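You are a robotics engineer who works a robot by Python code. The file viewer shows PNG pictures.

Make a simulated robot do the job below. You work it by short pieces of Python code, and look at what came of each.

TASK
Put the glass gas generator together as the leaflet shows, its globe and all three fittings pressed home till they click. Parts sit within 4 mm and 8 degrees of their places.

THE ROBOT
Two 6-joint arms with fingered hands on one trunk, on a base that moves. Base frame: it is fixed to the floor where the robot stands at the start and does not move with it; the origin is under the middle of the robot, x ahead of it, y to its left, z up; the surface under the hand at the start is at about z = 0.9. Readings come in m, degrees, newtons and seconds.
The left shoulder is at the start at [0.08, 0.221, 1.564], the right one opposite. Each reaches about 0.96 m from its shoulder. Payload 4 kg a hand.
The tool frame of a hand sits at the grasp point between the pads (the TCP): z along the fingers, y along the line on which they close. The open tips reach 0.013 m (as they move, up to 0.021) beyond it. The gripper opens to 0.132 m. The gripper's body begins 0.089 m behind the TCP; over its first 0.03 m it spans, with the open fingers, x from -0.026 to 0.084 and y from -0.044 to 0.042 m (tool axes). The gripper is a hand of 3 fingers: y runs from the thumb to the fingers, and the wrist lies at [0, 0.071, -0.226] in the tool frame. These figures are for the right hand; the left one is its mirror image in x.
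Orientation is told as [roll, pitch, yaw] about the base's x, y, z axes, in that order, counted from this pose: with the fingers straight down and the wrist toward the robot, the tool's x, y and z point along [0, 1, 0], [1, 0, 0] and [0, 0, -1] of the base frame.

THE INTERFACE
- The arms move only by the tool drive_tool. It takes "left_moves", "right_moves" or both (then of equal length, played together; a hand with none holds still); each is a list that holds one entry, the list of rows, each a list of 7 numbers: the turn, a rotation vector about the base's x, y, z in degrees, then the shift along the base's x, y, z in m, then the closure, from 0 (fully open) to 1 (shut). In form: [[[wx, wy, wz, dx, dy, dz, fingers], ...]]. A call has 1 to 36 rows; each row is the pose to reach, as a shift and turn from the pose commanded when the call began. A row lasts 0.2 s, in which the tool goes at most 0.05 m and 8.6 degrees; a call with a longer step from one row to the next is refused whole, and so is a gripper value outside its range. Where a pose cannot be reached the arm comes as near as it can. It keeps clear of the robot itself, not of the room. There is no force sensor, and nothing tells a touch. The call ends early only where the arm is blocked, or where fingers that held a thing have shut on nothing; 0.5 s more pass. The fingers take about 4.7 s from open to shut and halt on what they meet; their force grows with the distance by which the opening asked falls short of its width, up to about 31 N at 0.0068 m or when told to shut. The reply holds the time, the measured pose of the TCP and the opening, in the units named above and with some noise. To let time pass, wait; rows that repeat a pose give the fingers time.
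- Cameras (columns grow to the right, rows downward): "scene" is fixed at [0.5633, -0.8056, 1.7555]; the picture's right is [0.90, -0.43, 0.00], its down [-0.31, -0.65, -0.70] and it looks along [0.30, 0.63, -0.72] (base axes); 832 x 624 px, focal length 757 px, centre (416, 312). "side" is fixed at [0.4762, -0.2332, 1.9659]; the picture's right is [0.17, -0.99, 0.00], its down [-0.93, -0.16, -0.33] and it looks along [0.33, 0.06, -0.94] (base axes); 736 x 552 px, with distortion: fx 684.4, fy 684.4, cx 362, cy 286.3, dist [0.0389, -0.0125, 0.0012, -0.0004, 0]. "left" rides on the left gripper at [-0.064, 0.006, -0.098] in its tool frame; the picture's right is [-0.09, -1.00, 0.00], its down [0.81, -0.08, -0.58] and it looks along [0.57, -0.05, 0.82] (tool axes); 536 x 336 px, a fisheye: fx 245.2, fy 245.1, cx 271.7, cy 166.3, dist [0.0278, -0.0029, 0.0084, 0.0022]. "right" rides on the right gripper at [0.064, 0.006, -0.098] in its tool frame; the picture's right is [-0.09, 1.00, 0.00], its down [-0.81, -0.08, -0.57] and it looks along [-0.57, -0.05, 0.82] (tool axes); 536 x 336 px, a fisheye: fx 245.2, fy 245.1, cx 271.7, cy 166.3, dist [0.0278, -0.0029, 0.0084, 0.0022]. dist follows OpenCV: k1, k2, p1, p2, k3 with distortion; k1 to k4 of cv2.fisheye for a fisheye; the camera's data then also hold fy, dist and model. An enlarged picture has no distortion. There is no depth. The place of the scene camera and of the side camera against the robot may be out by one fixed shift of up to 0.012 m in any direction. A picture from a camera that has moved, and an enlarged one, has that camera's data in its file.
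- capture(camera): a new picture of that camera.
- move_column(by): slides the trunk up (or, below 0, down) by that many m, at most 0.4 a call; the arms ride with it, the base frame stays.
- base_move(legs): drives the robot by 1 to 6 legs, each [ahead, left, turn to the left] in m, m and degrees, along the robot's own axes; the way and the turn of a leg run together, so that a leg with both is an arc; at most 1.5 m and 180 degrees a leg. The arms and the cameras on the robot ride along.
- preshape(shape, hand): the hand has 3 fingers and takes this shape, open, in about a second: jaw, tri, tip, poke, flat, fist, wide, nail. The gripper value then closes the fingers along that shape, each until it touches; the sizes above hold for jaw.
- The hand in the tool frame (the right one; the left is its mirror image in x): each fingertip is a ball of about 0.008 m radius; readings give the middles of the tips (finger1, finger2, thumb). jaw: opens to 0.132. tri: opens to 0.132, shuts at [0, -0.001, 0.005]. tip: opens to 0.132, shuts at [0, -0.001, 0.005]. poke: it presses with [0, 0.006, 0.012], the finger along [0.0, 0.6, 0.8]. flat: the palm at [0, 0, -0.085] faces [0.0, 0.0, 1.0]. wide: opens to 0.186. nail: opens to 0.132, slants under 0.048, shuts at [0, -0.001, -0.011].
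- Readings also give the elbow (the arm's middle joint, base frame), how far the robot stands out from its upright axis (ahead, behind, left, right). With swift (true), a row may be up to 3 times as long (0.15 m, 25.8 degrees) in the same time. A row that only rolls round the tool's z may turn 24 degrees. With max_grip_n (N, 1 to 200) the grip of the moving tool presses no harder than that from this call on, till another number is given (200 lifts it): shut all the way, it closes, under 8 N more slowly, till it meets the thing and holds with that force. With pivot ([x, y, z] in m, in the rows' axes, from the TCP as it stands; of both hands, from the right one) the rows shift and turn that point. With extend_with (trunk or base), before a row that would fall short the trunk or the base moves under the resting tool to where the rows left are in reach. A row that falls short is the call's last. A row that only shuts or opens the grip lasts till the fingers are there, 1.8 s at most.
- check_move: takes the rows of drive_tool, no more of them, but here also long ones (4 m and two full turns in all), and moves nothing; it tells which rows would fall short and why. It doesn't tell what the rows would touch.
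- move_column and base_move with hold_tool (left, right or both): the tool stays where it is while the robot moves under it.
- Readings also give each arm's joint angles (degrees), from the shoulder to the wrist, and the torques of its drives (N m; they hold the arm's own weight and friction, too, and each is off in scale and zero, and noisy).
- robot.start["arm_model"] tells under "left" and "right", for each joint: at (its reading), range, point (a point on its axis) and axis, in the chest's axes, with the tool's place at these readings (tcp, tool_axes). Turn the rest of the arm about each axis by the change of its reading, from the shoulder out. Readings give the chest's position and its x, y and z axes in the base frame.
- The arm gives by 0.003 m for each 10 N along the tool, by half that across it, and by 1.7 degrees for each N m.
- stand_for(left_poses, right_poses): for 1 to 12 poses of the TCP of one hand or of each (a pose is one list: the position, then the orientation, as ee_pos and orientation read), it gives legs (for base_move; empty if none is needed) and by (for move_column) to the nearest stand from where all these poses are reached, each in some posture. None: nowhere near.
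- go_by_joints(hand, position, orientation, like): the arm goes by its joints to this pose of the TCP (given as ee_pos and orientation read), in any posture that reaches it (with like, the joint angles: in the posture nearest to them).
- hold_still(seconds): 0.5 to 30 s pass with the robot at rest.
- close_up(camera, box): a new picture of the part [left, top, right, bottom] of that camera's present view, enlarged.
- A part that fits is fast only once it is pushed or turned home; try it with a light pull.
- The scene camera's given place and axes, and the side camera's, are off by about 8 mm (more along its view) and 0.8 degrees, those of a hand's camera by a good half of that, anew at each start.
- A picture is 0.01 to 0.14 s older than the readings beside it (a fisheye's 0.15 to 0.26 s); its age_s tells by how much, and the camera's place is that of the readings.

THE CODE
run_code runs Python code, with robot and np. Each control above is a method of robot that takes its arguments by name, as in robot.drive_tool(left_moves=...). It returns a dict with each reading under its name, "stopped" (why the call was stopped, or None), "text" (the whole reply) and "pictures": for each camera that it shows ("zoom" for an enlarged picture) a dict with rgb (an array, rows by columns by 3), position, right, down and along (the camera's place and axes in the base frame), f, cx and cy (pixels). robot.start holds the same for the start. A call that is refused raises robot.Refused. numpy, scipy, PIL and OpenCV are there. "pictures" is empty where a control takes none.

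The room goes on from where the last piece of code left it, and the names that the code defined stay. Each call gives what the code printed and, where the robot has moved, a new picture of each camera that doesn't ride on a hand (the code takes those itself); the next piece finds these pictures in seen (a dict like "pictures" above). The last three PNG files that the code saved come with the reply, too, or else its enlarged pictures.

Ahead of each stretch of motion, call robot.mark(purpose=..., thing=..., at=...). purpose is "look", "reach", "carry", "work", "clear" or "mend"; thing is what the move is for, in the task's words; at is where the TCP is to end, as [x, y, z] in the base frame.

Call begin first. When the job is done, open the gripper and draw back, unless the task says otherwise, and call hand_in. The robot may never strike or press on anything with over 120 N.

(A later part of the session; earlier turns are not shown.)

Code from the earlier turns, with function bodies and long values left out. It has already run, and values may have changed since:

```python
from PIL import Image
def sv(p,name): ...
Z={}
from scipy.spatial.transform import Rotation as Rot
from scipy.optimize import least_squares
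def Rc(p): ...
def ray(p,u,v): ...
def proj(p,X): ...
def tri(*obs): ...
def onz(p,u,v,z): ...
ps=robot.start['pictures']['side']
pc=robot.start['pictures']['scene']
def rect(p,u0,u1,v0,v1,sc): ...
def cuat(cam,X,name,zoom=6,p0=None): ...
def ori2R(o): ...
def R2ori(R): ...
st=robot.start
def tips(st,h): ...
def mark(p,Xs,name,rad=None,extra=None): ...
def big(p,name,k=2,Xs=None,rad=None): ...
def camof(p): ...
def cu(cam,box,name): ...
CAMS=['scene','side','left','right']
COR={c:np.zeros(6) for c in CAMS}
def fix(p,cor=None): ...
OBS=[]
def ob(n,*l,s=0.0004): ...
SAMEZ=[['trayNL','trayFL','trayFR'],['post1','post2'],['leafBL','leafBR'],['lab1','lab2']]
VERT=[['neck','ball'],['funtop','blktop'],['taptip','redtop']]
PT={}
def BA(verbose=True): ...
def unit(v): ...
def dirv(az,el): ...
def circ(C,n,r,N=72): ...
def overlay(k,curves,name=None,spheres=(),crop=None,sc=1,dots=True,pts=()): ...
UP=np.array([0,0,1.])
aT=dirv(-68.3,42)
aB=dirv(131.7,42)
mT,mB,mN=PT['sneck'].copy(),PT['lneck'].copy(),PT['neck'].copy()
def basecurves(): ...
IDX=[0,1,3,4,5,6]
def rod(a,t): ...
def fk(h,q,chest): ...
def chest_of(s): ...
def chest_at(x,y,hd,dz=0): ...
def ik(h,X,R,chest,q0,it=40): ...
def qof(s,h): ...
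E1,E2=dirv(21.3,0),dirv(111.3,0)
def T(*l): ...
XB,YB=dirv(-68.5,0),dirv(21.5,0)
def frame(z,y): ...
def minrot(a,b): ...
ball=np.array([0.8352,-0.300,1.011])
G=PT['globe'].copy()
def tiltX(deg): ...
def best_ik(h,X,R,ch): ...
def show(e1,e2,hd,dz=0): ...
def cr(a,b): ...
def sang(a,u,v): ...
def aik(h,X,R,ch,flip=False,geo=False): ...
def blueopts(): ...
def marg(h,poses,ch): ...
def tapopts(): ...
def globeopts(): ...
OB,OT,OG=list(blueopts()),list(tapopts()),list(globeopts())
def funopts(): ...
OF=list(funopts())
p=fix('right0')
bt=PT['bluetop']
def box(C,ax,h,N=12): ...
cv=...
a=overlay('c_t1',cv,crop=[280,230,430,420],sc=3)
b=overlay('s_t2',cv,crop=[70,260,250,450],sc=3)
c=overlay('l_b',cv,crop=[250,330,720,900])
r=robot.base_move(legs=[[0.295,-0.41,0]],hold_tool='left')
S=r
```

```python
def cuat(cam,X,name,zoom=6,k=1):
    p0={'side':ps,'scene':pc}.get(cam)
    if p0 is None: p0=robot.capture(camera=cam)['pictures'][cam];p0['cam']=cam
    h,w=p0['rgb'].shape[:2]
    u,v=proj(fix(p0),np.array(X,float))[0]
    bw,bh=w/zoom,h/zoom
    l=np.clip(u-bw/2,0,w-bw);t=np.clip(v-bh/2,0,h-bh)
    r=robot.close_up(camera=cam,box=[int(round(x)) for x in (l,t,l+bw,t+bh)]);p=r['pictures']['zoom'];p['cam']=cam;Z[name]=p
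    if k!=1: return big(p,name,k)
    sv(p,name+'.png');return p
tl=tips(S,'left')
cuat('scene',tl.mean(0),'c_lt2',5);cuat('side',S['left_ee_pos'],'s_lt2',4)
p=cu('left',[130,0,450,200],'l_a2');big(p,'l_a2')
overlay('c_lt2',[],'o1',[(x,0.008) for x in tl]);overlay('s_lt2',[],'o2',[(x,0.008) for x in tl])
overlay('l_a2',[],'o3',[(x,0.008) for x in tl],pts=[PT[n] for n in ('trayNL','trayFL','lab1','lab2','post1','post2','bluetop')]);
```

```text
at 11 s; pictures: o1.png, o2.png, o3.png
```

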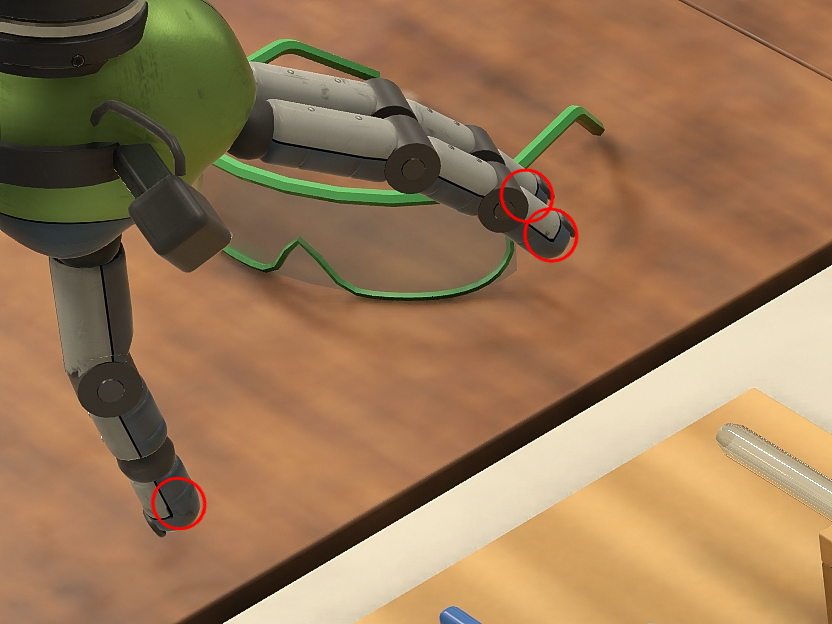

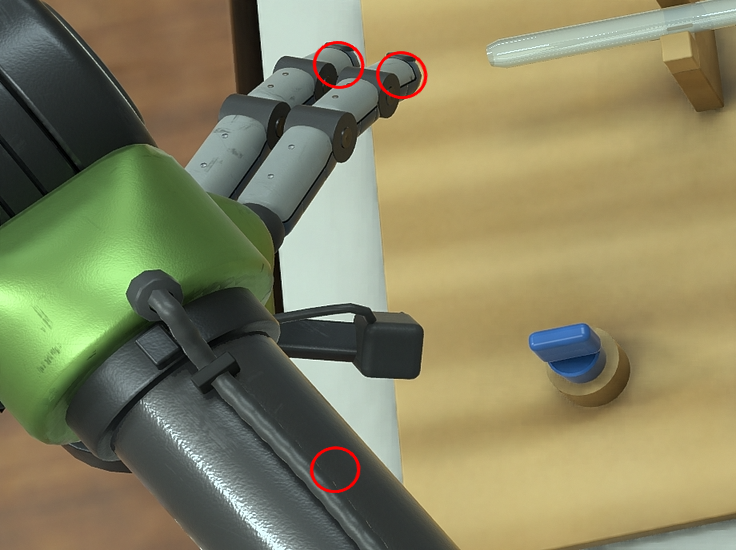

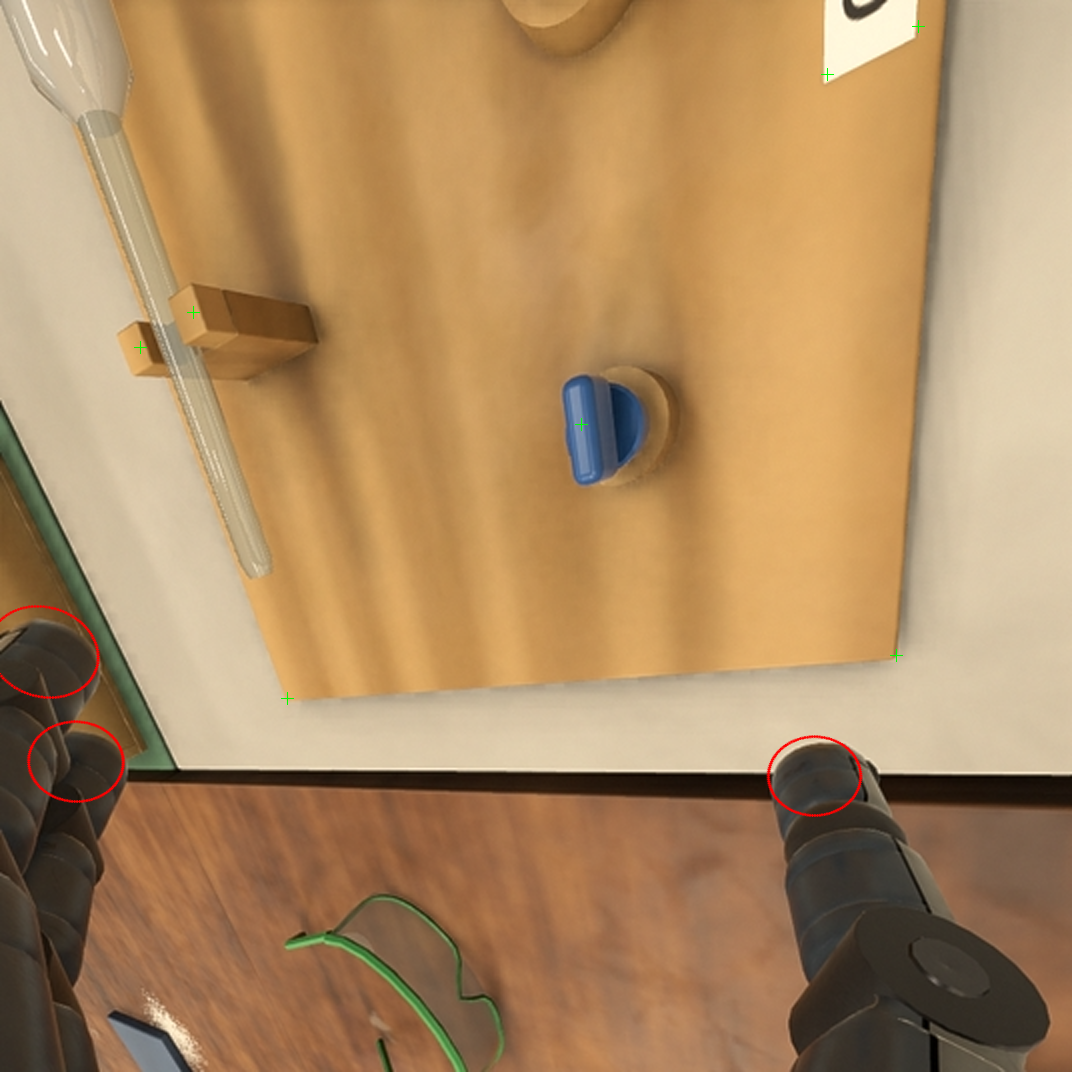

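```python
from scipy.spatial.transform import Slerp, RotationSpline
from scipy.interpolate import PchipInterpolator
CMD={h:[np.array(S[h+'_ee_pos']),ori2R(S[h+'_orientation']),0.0] for h in ('left','right')}
LOG=[]
def clo(w): return float(np.clip(1-w/0.132,0,1))
def ang(A,B): return np.degrees(Rot.from_matrix(A@B.T).magnitude())
def path(h,wps,v=0.03,w=7.0,ramp=2,smooth=0.0):
    # wps: (X,R,closure); returns rows of absolute poses
    W=[tuple(CMD[h])]+[(np.array(a,float),b,c) for a,b,c in wps];D=[]
    for (x0,r0,g0),(x1,r1,g1) in zip(W,W[1:]):
        n=max(2,int(20*max(np.linalg.norm(x1-x0)/v,ang(r0,r1)/w,abs(g1-g0)/0.042)));rv=Rot.from_matrix(r1@r0.T).as_rotvec()
        for s in np.arange(1,n+1)/n: D.append(np.r_[x0+(x1-x0)*s,(Rot.from_rotvec(rv*s).as_matrix()@r0).ravel(),g0+(g1-g0)*s])
    D=np.array([np.r_[W[0][0],W[0][1].ravel(),W[0][2]]]+D)
    k=max(1,int(20*ramp));D=np.vstack([np.repeat(D[:1],k-1,0),D,np.repeat(D[-1:],k-1,0)])
    D=np.stack([np.convolve(D[:,i],np.ones(k)/k,'valid') for i in range(13)],1)
    n=int(np.ceil((len(D)-1)/20));out=[]
    for i in np.round(np.arange(1,n+1)/n*(len(D)-1)).astype(int):
        U,_,Vt=np.linalg.svd(D[i,3:12].reshape(3,3));out.append((D[i,:3],U@Vt,float(np.clip(D[i,12],0,1))))
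    return out
def rows(h,P):
    X0,R0_,_=CMD[h];out=[];prev=np.zeros(3)
    for X,R,g in P:
        rv=Rot.from_matrix(R@R0_.T).as_rotvec(degrees=True);n=np.linalg.norm(rv)
        if n>1e-6:
            alt=rv*(n-360)/n
            if np.linalg.norm(alt-prev)<np.linalg.norm(rv-prev):rv=alt
        prev=rv;out.append([float(a) for a in (*rv,*(X-X0),g)])
    return out
def chk(h,P,every=3):
    ch=chest_of(S);print(len(P),'rows')
    for i,(X,R,g) in enumerate(P):
        if i%every==0 or i==len(P)-1:
            q=aik(h,X,R,ch);print(i,X,np.round(R2ori(R)),round(g,2),None if q is None else np.round(q))
    print(robot.check_move(**{h+'_moves':[rows(h,P[:36])]})['text'])
def go(h,P,**kw):
    global S
    for i in range(0,len(P),36):
        Q=P[i:i+36];S=robot.drive_tool(**{h+'_moves':[rows(h,Q)]},**kw);CMD[h]=[Q[-1][0].copy(),Q[-1][1].copy(),Q[-1][2]]
        if S['stopped']: print('STOPPED',S['stopped'],S['text']);break
    rep(h)
def rep(h):
    X,R=np.array(S[h+'_ee_pos']),ori2R(S[h+'_orientation'])
    dx=X-CMD[h][0];dr=Rot.from_matrix(R@CMD[h][1].T).as_rotvec(degrees=True);LOG.append((h,dx,dr,{k:v for k,v in S.items() if k!='pictures'},[a for a in CMD[h]]))
    print('t',S['time'],'pos',X,'err mm',np.round(dx*1000,1),'deg',np.round(dr,2),'open',S[h+'_opening'],'\n  q',qof(S,h),'tau',np.array(S[h+'_joint torques'])[IDX],'tips',S[h+'_fingertips'])
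Rb=frame(tiltX(20),-YB)
gB=np.array([bt[0],bt[1],0.9492])-0.005*Rb[:,2]
Rm1=frame(rod(dirv(-20,0),np.radians(20))@-UP,dirv(70,0))
Rm2=frame(unit(tiltX(8)+0.1*dirv(140,0)),dirv(140,0))
pre=gB-0.045*Rb[:,2]
P=path('left',[(CMD['left'][0]*.67+pre*.33+[0,0,0.008],Rm1,0.27),(CMD['left'][0]*.33+pre*.67+[0,0,0.01],Rm2,0.53),(pre,Rb,clo(0.03))],w=7.5)
chk('left',P)
```

```text
30 rows
0 [0.7323 0.2172 1.0343] [ -0. -28.   1.] 0.01 [  53.   21.   82.   -9. -110.  -54.]
3 [0.7328 0.2137 1.0329] [ -1. -26.  22.] 0.09 [  51.   21.   82.   -6. -116.  -31.]
6 [0.7332 0.21   1.0315] [ -1. -23.  44.] 0.17 [  49.   21.   82.   -0. -120.   -5.]
9 [0.7337 0.2063 1.03  ] [ -0. -20.  66.] 0.25 [  48.   23.   79.    8. -120.   21.]
12 [0.7342 0.2025 1.0271] [ -2. -15.  88.] 0.33 [  49.   25.   75.   19. -118.   45.]
15 [0.7346 0.1988 1.0238] [ -1.  -8. 109.] 0.41 [  52.   26.   72.   30. -113.   66.]
18 [0.7351 0.1951 1.0205] [  2.  -1. 130.] 0.49 [  54.   26.   71.   39. -105.   85.]
21 [0.7356 0.1912 1.0148] [  7.   2. 151.] 0.57 [ 56.  25.  71.  43. -95. 102.]
24 [0.7361 0.187  1.0069] [ 13.   3. 172.] 0.66 [ 57.  22.  73.  43. -85. 121.]
27 [0.7367 0.1827 0.9988] [  18.    1. -166.] 0.74 [ 58.  19.  76.  40. -75. 140.]
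29 [0.7368 0.1813 0.9962] [  20.    0. -158.] 0.77 [ 58.  18.  77.  38. -72. 147.]
left hand would fall short: row 5, 6, 7, 8, 9, 10, 11, 12, 13, 14, 15, 16, 17, 18, 19, 20, 21, 22, 23, 24, 25 (row 5: joint 5 at its end (1 is at the shoulder); short by 0.003 m and 8.0 degrees; another posture of the arm reaches the last pose; with extend_with the robot looks for a place from which the rows are in reach)
left fingertips at the last pose, as now bent (base frame): [[0.663, 0.163, 0.988], [0.672, 0.142, 0.996], [0.806, 0.207, 0.992]]
at 11 s; pictures: scene, side
```

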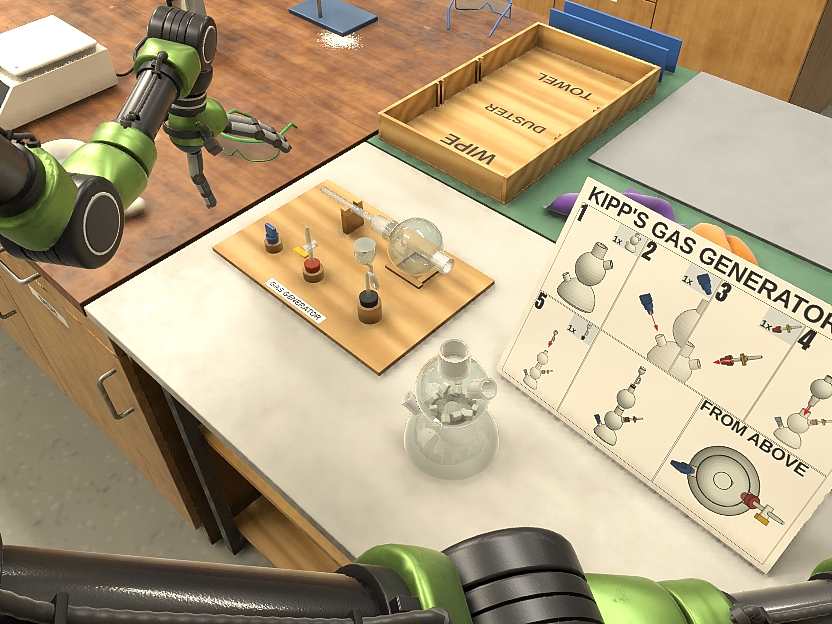

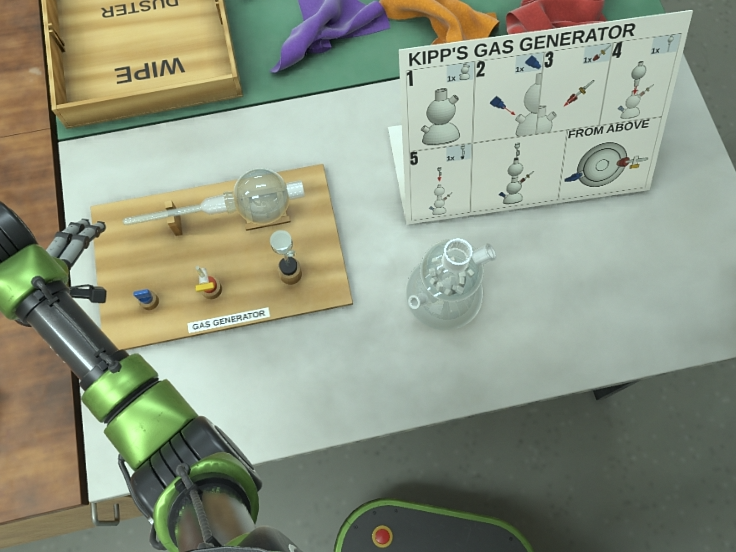

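```python
def jw(h,A,B,n=8,lift=0.0,via=None,gpow=1):
    ch=chest_of(S);qa,qb=aik(h,A[0],A[1],ch),aik(h,B[0],B[1],ch);out=[]
    ea=Rot.from_matrix(A[1]@fk(h,qa,ch)[1].T).as_rotvec();eb=Rot.from_matrix(B[1]@fk(h,qb,ch)[1].T).as_rotvec()
    for s in np.arange(1,n+1)/n:
        R=Rot.from_rotvec(ea*(1-s)+eb*s).as_matrix()@fk(h,qa+(qb-qa)*s,ch)[1];U,_,Vt=np.linalg.svd(R)
        X=A[0]+(B[0]-A[0])*s+4*s*(1-s)*(lift*UP if via is None else np.array(via))
        out.append((X,U@Vt,A[2]+(B[2]-A[2])*s**gpow))
    out[-1]=tuple(B);return out
def seg(a,b,r,n=6): return [(*(np.array(a)+(np.array(b)-np.array(a))*s),r) for s in np.linspace(0,1,n)]
def handsph(h,g):
    y=0.008+0.066*(1-g);k=0.035+0.024*(1-g);L=[]
    for x,sg in ((0.012,1),(-0.012,1),(0,-1)):
        L+=seg((x,sg*y,0.005),(x,sg*(y+0.008),-0.018),0.009,4)+seg((x,sg*(y+0.008),-0.018),(x,sg*k,-0.048),0.011,4)+seg((x,sg*k,-0.048),(x,sg*0.03,-0.09),0.012,4)
    L+=[(0,0,-0.125,0.042),(0,0.025,-0.11,0.03),(0,-0.02,-0.11,0.03),(0.072,0.006,-0.108,0.02),(0.05,0.006,-0.115,0.015),(-0.045,0.006,-0.115,0.018),(0,0.025,-0.17,0.045),(0,0.0707,-0.2256,0.065)]
    L=np.array(L)
    if h=='left':L[:,0]*=-1
    return L
def bodysph(h,X,R,g):
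    L=handsph(h,g);L[:,:3]=X+L[:,:3]@R.T;o=aik(h,X,R,chest_of(S),geo=True)
    if o is not None: L=np.vstack([L,seg(o[2],o[3],0.055,8),seg(o[2],o[1],0.07,8)])
    return L
gax=unit(np.array([0.9595,-0.0467,0.956])-np.array([0.8528,0.2236,0.956]))
ENV={'tap':seg(PT['taptip'],PT['redtop'],0.005,10)+seg(PT['redtop'],PT['redtop']-0.02*UP,0.017,3)+[(0.765,0.067,0.972,0.017)],
 'funnel':seg(PT['funtop']-0.012*UP,PT['blktop']-0.03*UP,0.02,10),
 'globe':[(*G,0.047)]+seg(G+0.05*gax,G+0.06*gax,0.017,2)+seg(G-0.05*gax,G-0.09*gax,0.018,3)+seg(G-0.1*gax,G-0.22*gax,0.007,15)+[(*PT['post1'],0.008),(*PT['post2'],0.008)],
 'base':[(*ball,0.047),(ball[0],ball[1],0.91,0.064)]+[(*x,0.003) for z in (0.003,0.012,0.022) for x in circ(mN-z*UP,UP,0.017,24)]+[(*x,0.003) for z in (0.003,0.012) for x in circ(mT-z*aT,aT,0.010,16)]+[(*x,0.003) for z in (0.003,0.012) for x in circ(mB-z*aB,aB,0.008,16)],
 'leaflet':[(*(PT['leafBL']+a*(PT['leafBR']-PT['leafBL'])+b*(PT['leafTL']-PT['leafBL'])),0.005) for a in np.linspace(0,1,22) for b in np.linspace(0,1,16)]}
def clear(h,P,held=None):
    out={}
    for i,(X,R,g) in enumerate(P):
        Bs={'':bodysph(h,X,R,g)}
        if held is not None: Hh=np.array(held);Hh[:,:3]=X+Hh[:,:3]@R.T;Bs['held-']=Hh
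        oh='right' if h=='left' else 'left';E=dict(ENV);E['arm']=bodysph(oh,*CMD[oh])
        for pre,B in Bs.items():
            for n,e in list(E.items())+[('table',None)]:
                if e is None:d=(B[:,2]-B[:,3]).min()-0.91
                else:e=np.array(e);d=(np.linalg.norm(B[:,None,:3]-e[None,:,:3],axis=2)-B[:,None,3]-e[None,:,3]).min()
                if pre+n not in out or d<out[pre+n][0]:out[pre+n]=(round(float(d),3),i)
    print(out)
P=path('left',jw('left',CMD['left'],(pre,Rb,clo(0.03)),lift=0.012),w=8)
chk('left',P);clear('left',P)
```

```text
29 rows
0 [0.7323 0.2171 1.0344] [  0. -29.   1.] 0.01 [  53.   20.   83.   -9. -110.  -54.]
3 [0.7328 0.2132 1.0348] [  2. -35.  21.] 0.09 [  52.   14.   90.   -4. -108.  -30.]
6 [0.7334 0.2089 1.0339] [ -2. -40.  47.] 0.18 [  50.   10.   95.    2. -104.   -3.]
9 [0.7339 0.2047 1.0317] [-10. -41.  76.] 0.27 [  47.    8.   96.    7. -100.   24.]
12 [0.7344 0.2007 1.0284] [-18. -36. 103.] 0.36 [ 45.   9.  95.  11. -95.  49.]
15 [0.7349 0.1967 1.0239] [-20. -27. 126.] 0.45 [ 45.  10.  93.  16. -90.  73.]
18 [0.7354 0.1928 1.0185] [-16. -17. 146.] 0.53 [ 46.  13.  90.  20. -86.  95.]
21 [0.7359 0.1889 1.012 ] [ -8.  -8. 165.] 0.61 [ 49.  15.  86.  26. -81. 114.]
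24 [0.7364 0.1851 1.0045] [   5.   -2. -177.] 0.69 [ 53.  17.  82.  32. -77. 132.]
27 [0.7368 0.1817 0.9969] [  19.    0. -160.] 0.77 [ 57.  18.  77.  38. -72. 146.]
28 [0.7368 0.1813 0.9962] [  20.    0. -158.] 0.77 [ 58.  18.  77.  38. -72. 147.]
every row is in reach
left fingertips at the last pose, as now bent (base frame): [[0.663, 0.163, 0.988], [0.672, 0.142, 0.996], [0.806, 0.207, 0.992]]
{'tap': (0.055, 14), 'funnel': (0.15, 14), 'globe': (0.089, 24), 'base': (0.351, 14), 'leaflet': (0.392, 9), 'arm': (0.302, 28), 'table': (0.068, 28)}
at 11 s; pictures: scene, side
```

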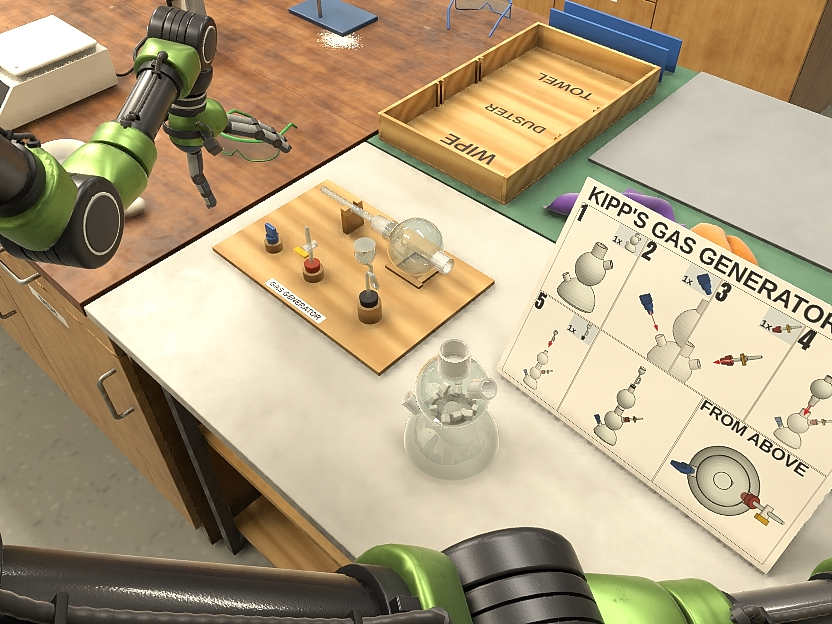

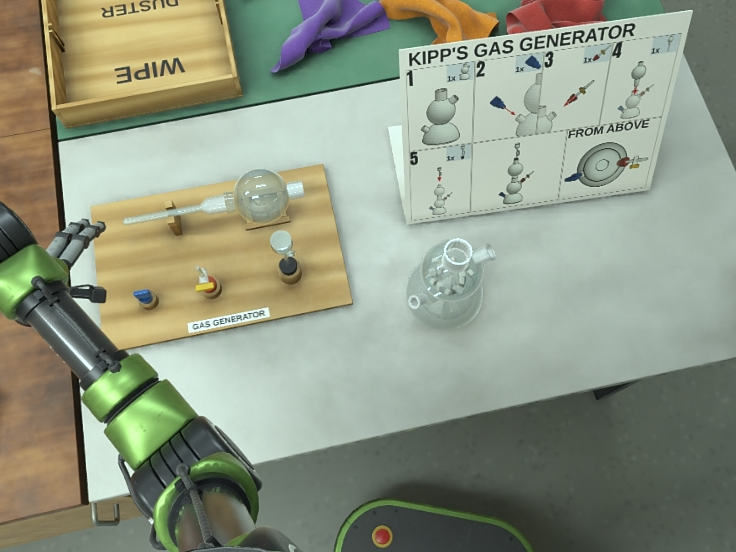

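```python
pre=gB-0.032*Rb[:,2]
P=path('left',jw('left',CMD['left'],(pre,Rb,clo(0.03)),lift=0.014),w=8)
robot.mark(purpose='reach',thing='blue stopper',at=gB.tolist())
go('left',P)
tl=tips(S,'left');X=np.array(S['left_ee_pos'])
cuat('scene',X,'c3');cuat('side',X,'s3');cuat('left',X-0.015*UP,'l3',3.5,2)
cv=box(bt-0.0095*UP,[XB,YB,UP],[0.012,0.004,0.0095])+[circ(bt-0.019*UP,UP,0.0105,40),circ(bt-0.031*UP,UP,0.015,40)]
for i,k in enumerate(('c3','s3','l3')): overlay(k,cv,'o%d'%i,pts=tl)
```

```text
t 17.5 pos [0.7382 0.1768 0.9844] err mm [-0.3 -0.4  0.4] deg [-0.  0. -0.] open 0.0281 
  q [ 57.8  17.1  75.9  38.7 -70.6 145.8] tau [ 0.88 15.69 11.98  0.26 -0.11  0.16] tips [[-0.0117, 0.0228, 0.0064], [0.0118, 0.0226, 0.006], [0.0001, -0.0236, 0.0041]]
at 17 s; pictures: scene, side, o0.png, o1.png, o2.png
```

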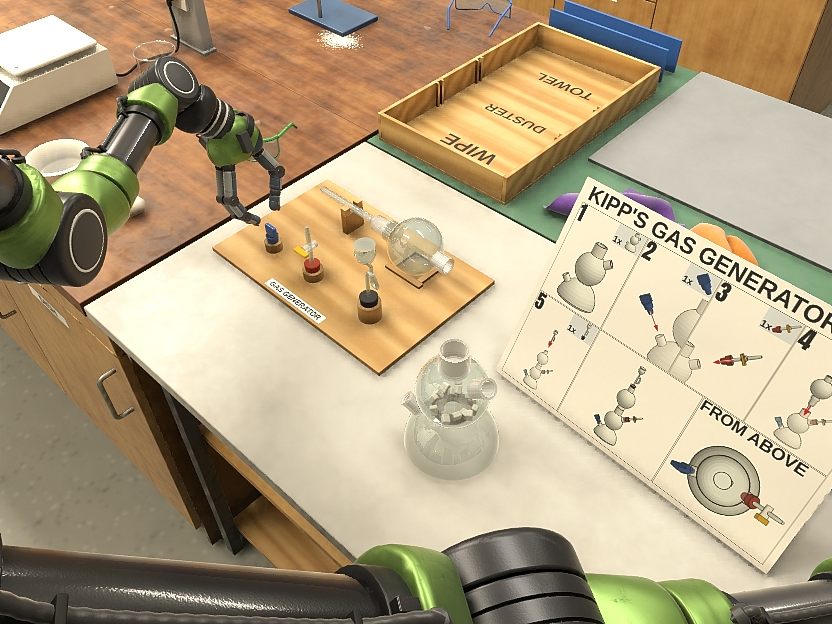

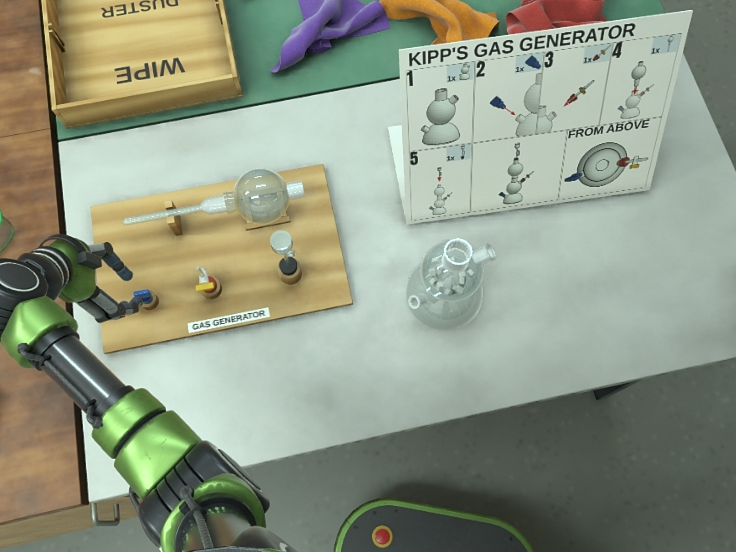

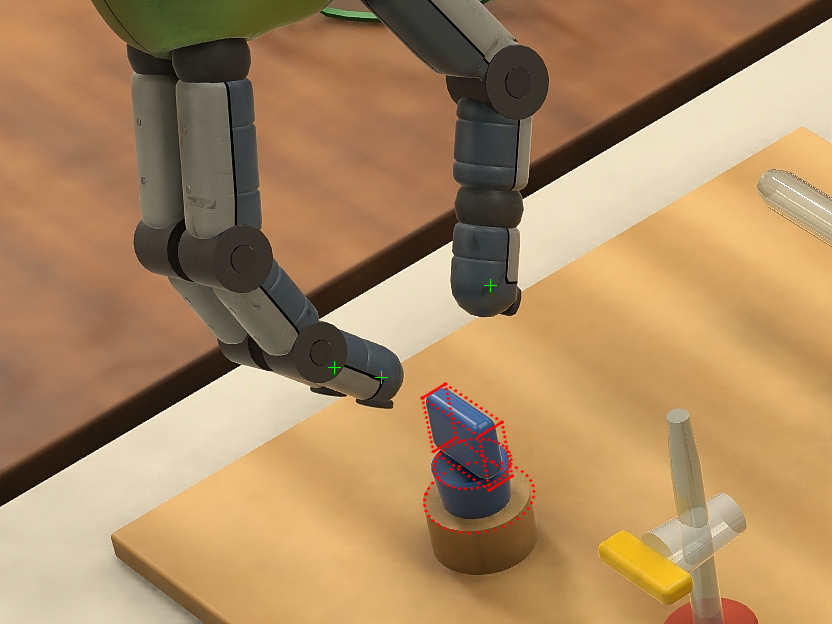

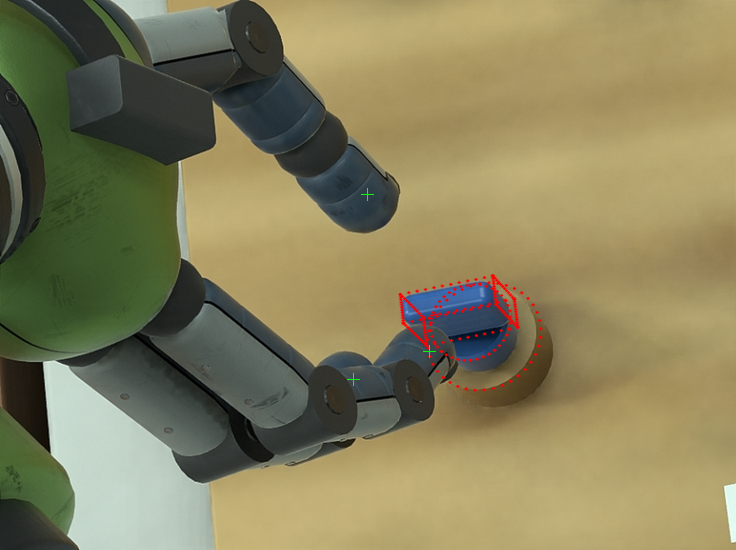

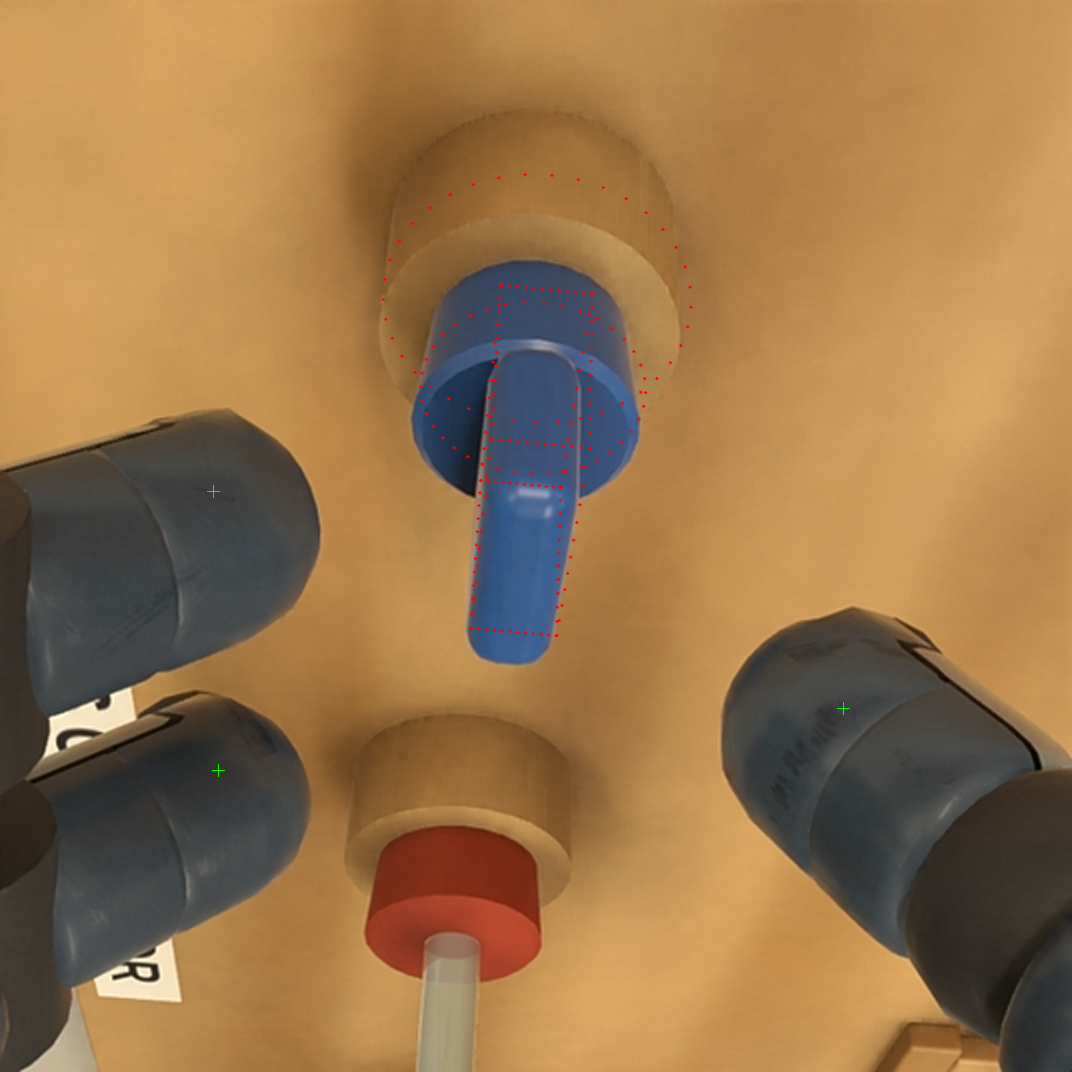

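```python
def ext(p,s,h):
    R=ori2R(s[h+'_orientation']);return R.T@(p['position']-np.array(s[h+'_ee_pos'])),R.T@Rc(p)
S1=r;S3=S
for k,s in (('l_a',st),('l_a2',S1),('l3',S3)):
    e=ext(Z[k],s,'left');print(e[0],Rot.from_matrix(e[1]).as_rotvec(degrees=True))
print(ext(Z['r_a'],st,'right'))
```

```text
[-0.0656  0.0072 -0.0979] [-26.5415  29.1419 -92.0585]
[-0.0638  0.0055 -0.0971] [-26.5233  29.1227 -92.0349]
[-0.065   0.0068 -0.0983] [-26.7201  29.1717 -91.878 ]
(array([ 0.065 ,  0.0056, -0.0967]), array([[-0.0954, -0.8139, -0.5731],
       [ 0.9954, -0.0784, -0.0544],
       [-0.0007, -0.5757,  0.8176]]))
at 17 s; pictures: none, as the robot has not moved
```

```python
EXT={'left':(np.array([-0.0644,0.0062,-0.0978]),Rot.from_rotvec([-26.6,29.15,-92.0],degrees=True).as_matrix())}
Mx=np.diag([-1,1,1.]);EXT['right']=(Mx@EXT['left'][0],Mx@EXT['left'][1]@Mx)
def toolpose(p):
    if isinstance(p,str):p=Z[p]
    t,E=EXT[p['cam']];U,_,Vt=np.linalg.svd(Rc(p));R=U@Vt@E.T;return p['position']-R@t,R
EP={};PEP={};TIP={}
def epoch(n,s,pics,sig=0.0005):
    X,R=toolpose(pics[0]);h=Z[pics[0]]['cam'];EP[n]=(X,R,sig)
    for k in pics:PEP[k]=n
    for i in range(3):TIP['%s%d'%(n,i)]=(n,X+R@np.array(s[h+'_fingertips'][i]))
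epoch('l',st,['l_a','l_b'],0.0012);epoch('r',st,['r_a'],0.0012);epoch('a',S1,['l_a2']);epoch('b',S3,['l3'])
OBS=[o for o in OBS if not(o[0]=='post2' and o[1]=='l_a')]
ob('a0',('c_lt2',548,235),('s_lt2',397,75),s=0.0008);ob('a2',('c_lt2',175,506),s=0.0008);ob('a1',('s_lt2',334,66),s=0.0008)
ob('trayNL',('l_a2',895,659),s=0.0006);ob('trayFL',('l_a2',288,702),s=0.0006);ob('lab1',('l_a2',823,84));ob('lab2',('l_a2',916,38))
ob('b0',('l3',208,527),s=0.0005);ob('b1',('l3',210,797),('c3',373,374),('s3',422,358),s=0.0005);ob('b2',('l3',832,722),('c3',481,287),('s3',363,198),s=0.0005)
ob('bhead',('l3',525,420),('c_t1',348.5,312),s=0.0005);ob('bhold',('l3',530,329),('c_t1',355,344),('s_t2',162,348),('l_b',476,600),s=0.0005)
ob('redtop',('l3',453,939),s=0.0005)
VERT+=[['bhead','bhold'],['bluetop','bhold']]
EPC={}
def BA(verbose=True):
    names=sorted({o[0] for o in OBS});eps=list(EP);ne=len(eps)
    x0=[np.concatenate([COR[c] for c in CAMS]),np.zeros(3),np.zeros(6*ne)]
    for n in names:
        x0.append(TIP[n][1] if n in TIP else tri(*[(fix(o[1]),o[2],o[3]) for o in OBS if o[0]==n])[0])
    x0=np.concatenate(x0);pre=[]
    for n,k,u,v,s in OBS:
        p=Z[k];R=Rc(p);U,_,Vt=np.linalg.svd(R);R=U@Vt;o,d=ray(p,u,v);dc=np.linalg.solve(Rc(p),d);dc/=dc[2]
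        pre.append((names.index(n),CAMS.index(camof(p)),o,R,dc,s,eps.index(PEP[k]) if k in PEP else -1))
    def res(x,full=False):
        C=x[:24].reshape(4,6);sh=x[24:27];E=x[27:27+6*ne].reshape(-1,6);P=x[27+6*ne:].reshape(-1,3);r=[]
        dR=Rot.from_rotvec(C[:,3:]).as_matrix()
        for i,ci,o,R,dc,s,e in pre:
            X=P[i] if e<0 else P[i]-E[e,:3]-cr(E[e,3:],P[i]-EP[eps[e]][0])
            q=dR[ci].T@(R.T@(X-o)-C[ci,:3]);r+=list((q[:2]-dc[:2]*q[2])/s)
        if full:return np.array(r).reshape(-1,2)
        for n,(en,X) in TIP.items():
            if n in names:e=eps.index(en);r+=list((P[names.index(n)]-X-E[e,:3]-cr(E[e,3:],X-EP[en][0]))/0.0004)
        for e,en in enumerate(eps): r+=list(E[e,:3]/EP[en][2])+list(E[e,3:]/np.radians(0.1))
        for g in SAMEZ:
            for a in g[1:]: r.append((P[names.index(a)][2]-P[names.index(g[0])][2])/0.0004)
        for a,b in VERT: r+=list((P[names.index(a)][:2]-P[names.index(b)][:2])/0.0006)
        for ci,p in enumerate((pc,ps)):
            r+=list((C[ci,:3]-Rc(p).T@sh)/np.array([.004,.004,.007]))+list(C[ci,3:]/np.radians(.5))
        for ci in (2,3): r+=list(C[ci,:3]/np.array([.002,.002,.004]))+list(C[ci,3:]/np.radians(.3))
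        r+=list(sh/0.006)
        return np.array(r)
    s=least_squares(res,x0,loss='soft_l1',f_scale=2,x_scale=0.001,max_nfev=12)
    for i,c in enumerate(CAMS):COR[c]=s.x[6*i:6*i+6];print(c,COR[c][:3]*1000,np.degrees(COR[c][3:]))
    for i,en in enumerate(eps):EPC[en]=s.x[27+6*i:33+6*i];print(en,np.round(EPC[en][:3]*1000,1),np.round(np.degrees(EPC[en][3:]),2))
    rr=res(s.x,True)
    for i,n in enumerate(names):
        PT[n]=s.x[27+6*ne+3*i:30+6*ne+3*i]
        if verbose is True or (verbose and n in verbose):print(n,PT[n],[(o[1],round(float(np.linalg.norm(rr[j])*o[4]*1000),1)) for j,o in enumerate(OBS) if o[0]==n])
    print('cost',s.cost)
BA()
bt=PT['bluetop'];cv=box(bt-0.0095*UP,[XB,YB,UP],[0.012,0.004,0.0095])+[circ(PT['bhead'],UP,0.0105,40),circ(PT['bhold'],UP,0.0145,40)]
overlay('l3',cv,'o1',pts=[PT['b0'],PT['b1'],PT['b2']]);print(toolpose('l3')[0],CMD['left'][0])
```

```text
scene [-7.8334  6.649   7.752 ] [-0.2584 -0.5138  0.6337]
side [-2.8686  8.0723  0.4625] [-0.4316 -0.1565  0.5458]
left [-0.1962 -1.5204  3.6287] [-0.0949  0.1164 -0.1682]
right [-2.524   1.245   1.4211] [-0.0576 -0.1409 -0.0725]
l [ 0.1  0.8 -0.6] [0.05 0.   0.05]
r [-0.3  0.  -0.1] [-0.   -0.01  0.02]
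a [ 0.2 -0.2  0.1] [-0.07 -0.03  0.  ]
b [-0.1  0.1  0. ] [-0.   -0.01 -0.  ]
a0 [0.7997 0.2057 1.0643] [('c_lt2', 0.1), ('s_lt2', 0.6)]
a1 [0.7995 0.2288 1.065 ] [('s_lt2', 0.4)]
a2 [0.6688 0.2186 0.9942] [('c_lt2', 0.5)]
b0 [0.7129 0.1768 0.975 ] [('l3', 0.5)]
b1 [0.7207 0.1568 0.9834] [('l3', 0.2), ('c3', 0.4), ('s3', 0.6)]
b2 [0.7594 0.1842 0.9807] [('l3', 0.3), ('c3', 0.8), ('s3', 0.4)]
ball [ 0.8342 -0.301   1.0108] [('c_b1', 0.3), ('s_b1', 0.5)]
bhead [0.7427 0.1647 0.9389] [('l3', 0.3), ('c_t1', 0.2)]
bhold [0.7428 0.1647 0.926 ] [('l3', 0.2), ('c_t1', 0.2), ('s_t2', 0.8), ('l_b', 0.6)]
blktop [ 0.8253 -0.0492  0.9524] [('c_t2', 0.3), ('s_t3', 0.4)]
bluetop [0.7431 0.1646 0.9576] [('c_t1', 0.3), ('s_t2', 0.2), ('l_b', 0.4)]
funtop [ 0.8254 -0.0494  1.0529] [('c_t2', 0.1), ('s_t3', 0.1)]
globe [0.9343 0.0159 0.9564] [('c_t2', 0.1), ('s_t3', 0.1)]
l0 [0.7957 0.2092 1.064 ] [('c_lt', 0.9), ('s_lt', 0.8), ('l_a', 0.2)]
l1 [0.7952 0.2322 1.0645] [('s_lt', 0.8), ('l_a', 0.7)]
l2 [0.6647 0.2204 0.9937] [('c_lt', 0.6), ('s_lt', 1.4), ('l_a', 0.5)]
lab1 [0.7168 0.0964 0.9107] [('c_t1', 0.2), ('s_t1', 0.1), ('l_a', 0.0), ('l_a2', 0.2)]
lab2 [0.7019 0.0907 0.9108] [('c_t1', 0.3), ('s_t1', 0.1), ('l_a', 0.1), ('l_a2', 0.3)]
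leafBL [ 0.9463 -0.2229  0.9054] [('s_leaf', 0.7), ('c_leaf1', 0.9)]
leafBR [ 1.0744 -0.6224  0.9055] [('s_leaf', 0.8), ('c_leaf2', 0.9)]
leafTL [ 1.0881 -0.1776  1.1655] [('s_leaf', 0.4), ('c_leaf1', 0.4)]
lneck [ 0.7923 -0.2532  0.964 ] [('c_b1', 0.2), ('s_b1', 0.2)]
neck [ 0.8342 -0.301   1.0866] [('c_b1', 0.0), ('s_b1', 0.0)]
post1 [0.8941 0.1593 0.9609] [('c_t1', 0.2), ('s_t4', 0.1)]
post2 [0.8681 0.1494 0.961 ] [('c_t1', 0.2), ('s_t4', 0.2)]
r0 [ 0.6942 -0.3266  0.9808] [('r_a', 0.5)]
r1 [ 0.6938 -0.3509  0.9804] [('c_rt', 0.7), ('r_a', 0.7)]
r2 [ 0.5444 -0.3387  0.9815] [('c_rt', 0.7), ('r_a', 0.3)]
redtop [0.7785 0.0706 0.9396] [('c_t1', 0.2), ('s_t2', 0.7), ('l3', 0.1)]
sneck [ 0.8533 -0.3489  1.0582] [('c_b1', 0.3), ('s_b1', 0.3)]
taptip [0.7785 0.0713 1.012 ] [('c_t1', 0.2), ('s_t2', 0.4)]
trayFL [0.8912 0.3074 0.9094] [('c_t1', 0.4), ('s_t1', 0.5), ('l_a', 0.5), ('l_a2', 0.4)]
trayFR [ 1.0338 -0.0648  0.9094] [('c_t2', 0.1), ('s_t3', 0.1)]
trayNL [0.6496 0.2148 0.9094] [('c_t1', 0.1), ('s_t1', 0.4), ('l_a', 0.2), ('l_a2', 0.2)]
cost 28.732559066445546
[0.7373 0.1771 0.9848] [0.7385 0.1772 0.984 ]
at 17 s; pictures: o1.png
```

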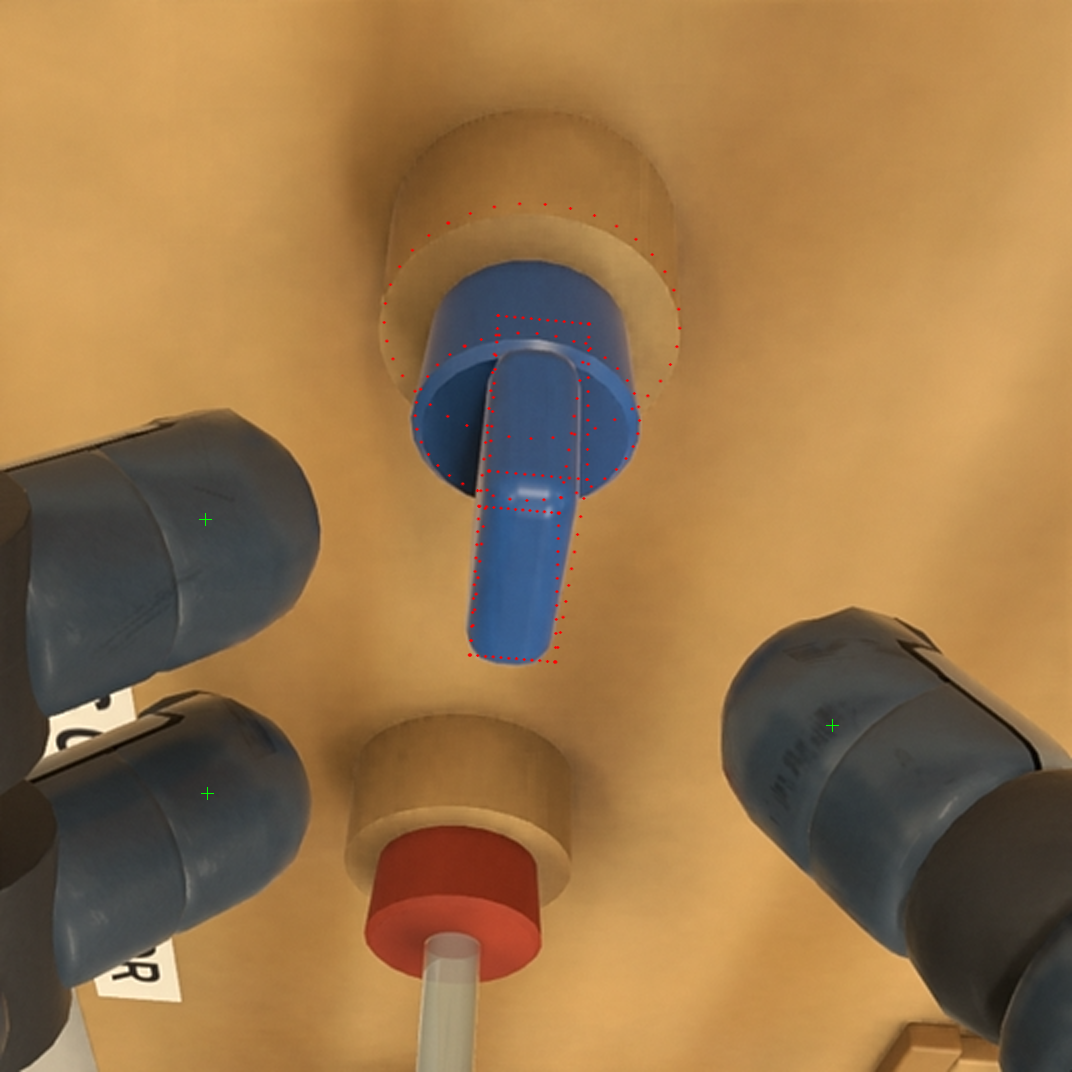

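```python
def Rx(d): return rod(np.array([1.,0,0]),np.radians(d))
def Ry(d): return rod(np.array([0,1.,0]),np.radians(d))
def Rz(d): return rod(UP,np.radians(d))
mid=(PT['b0']+PT['b1'])/4+PT['b2']/2
Rb2=Rb@Rx(-2.5)
gB=CMD['left'][0]+np.array([0.7428,0.1647,0.9495])-mid+0.0005*YB
print(gB)
P=path('left',[(gB,Rb2,clo(0.02))],v=0.008)
P+=[(gB,Rb2,1.0)]*2
go('left',P,max_grip_n=28)
tl=tips(S,'left');X=np.array(S['left_ee_pos'])
cuat('scene',X,'c4');cuat('side',X,'s4');cuat('left',X-0.015*UP,'l4',3.5,2)
for i,k in enumerate(('c4','s4','l4')): overlay(k,cv,'o%d'%i,pts=tl)
```

```text
[0.7436 0.1666 0.9535]
t 20.5 pos [0.7436 0.1656 0.9535] err mm [-0. -1. -0.] deg [-0.02 -0.17  0.26] open 0.0039 
  q [ 56.   17.8  70.4  37.7 -67.6 145. ] tau [-0.53 16.19 11.22  0.39 -0.09  0.09] tips [[-0.012, 0.0099, 0.0057], [0.0113, 0.0092, 0.0056], [0.0003, -0.0094, 0.0025]]
at 21 s; pictures: scene, side, o0.png, o1.png, o2.png
```

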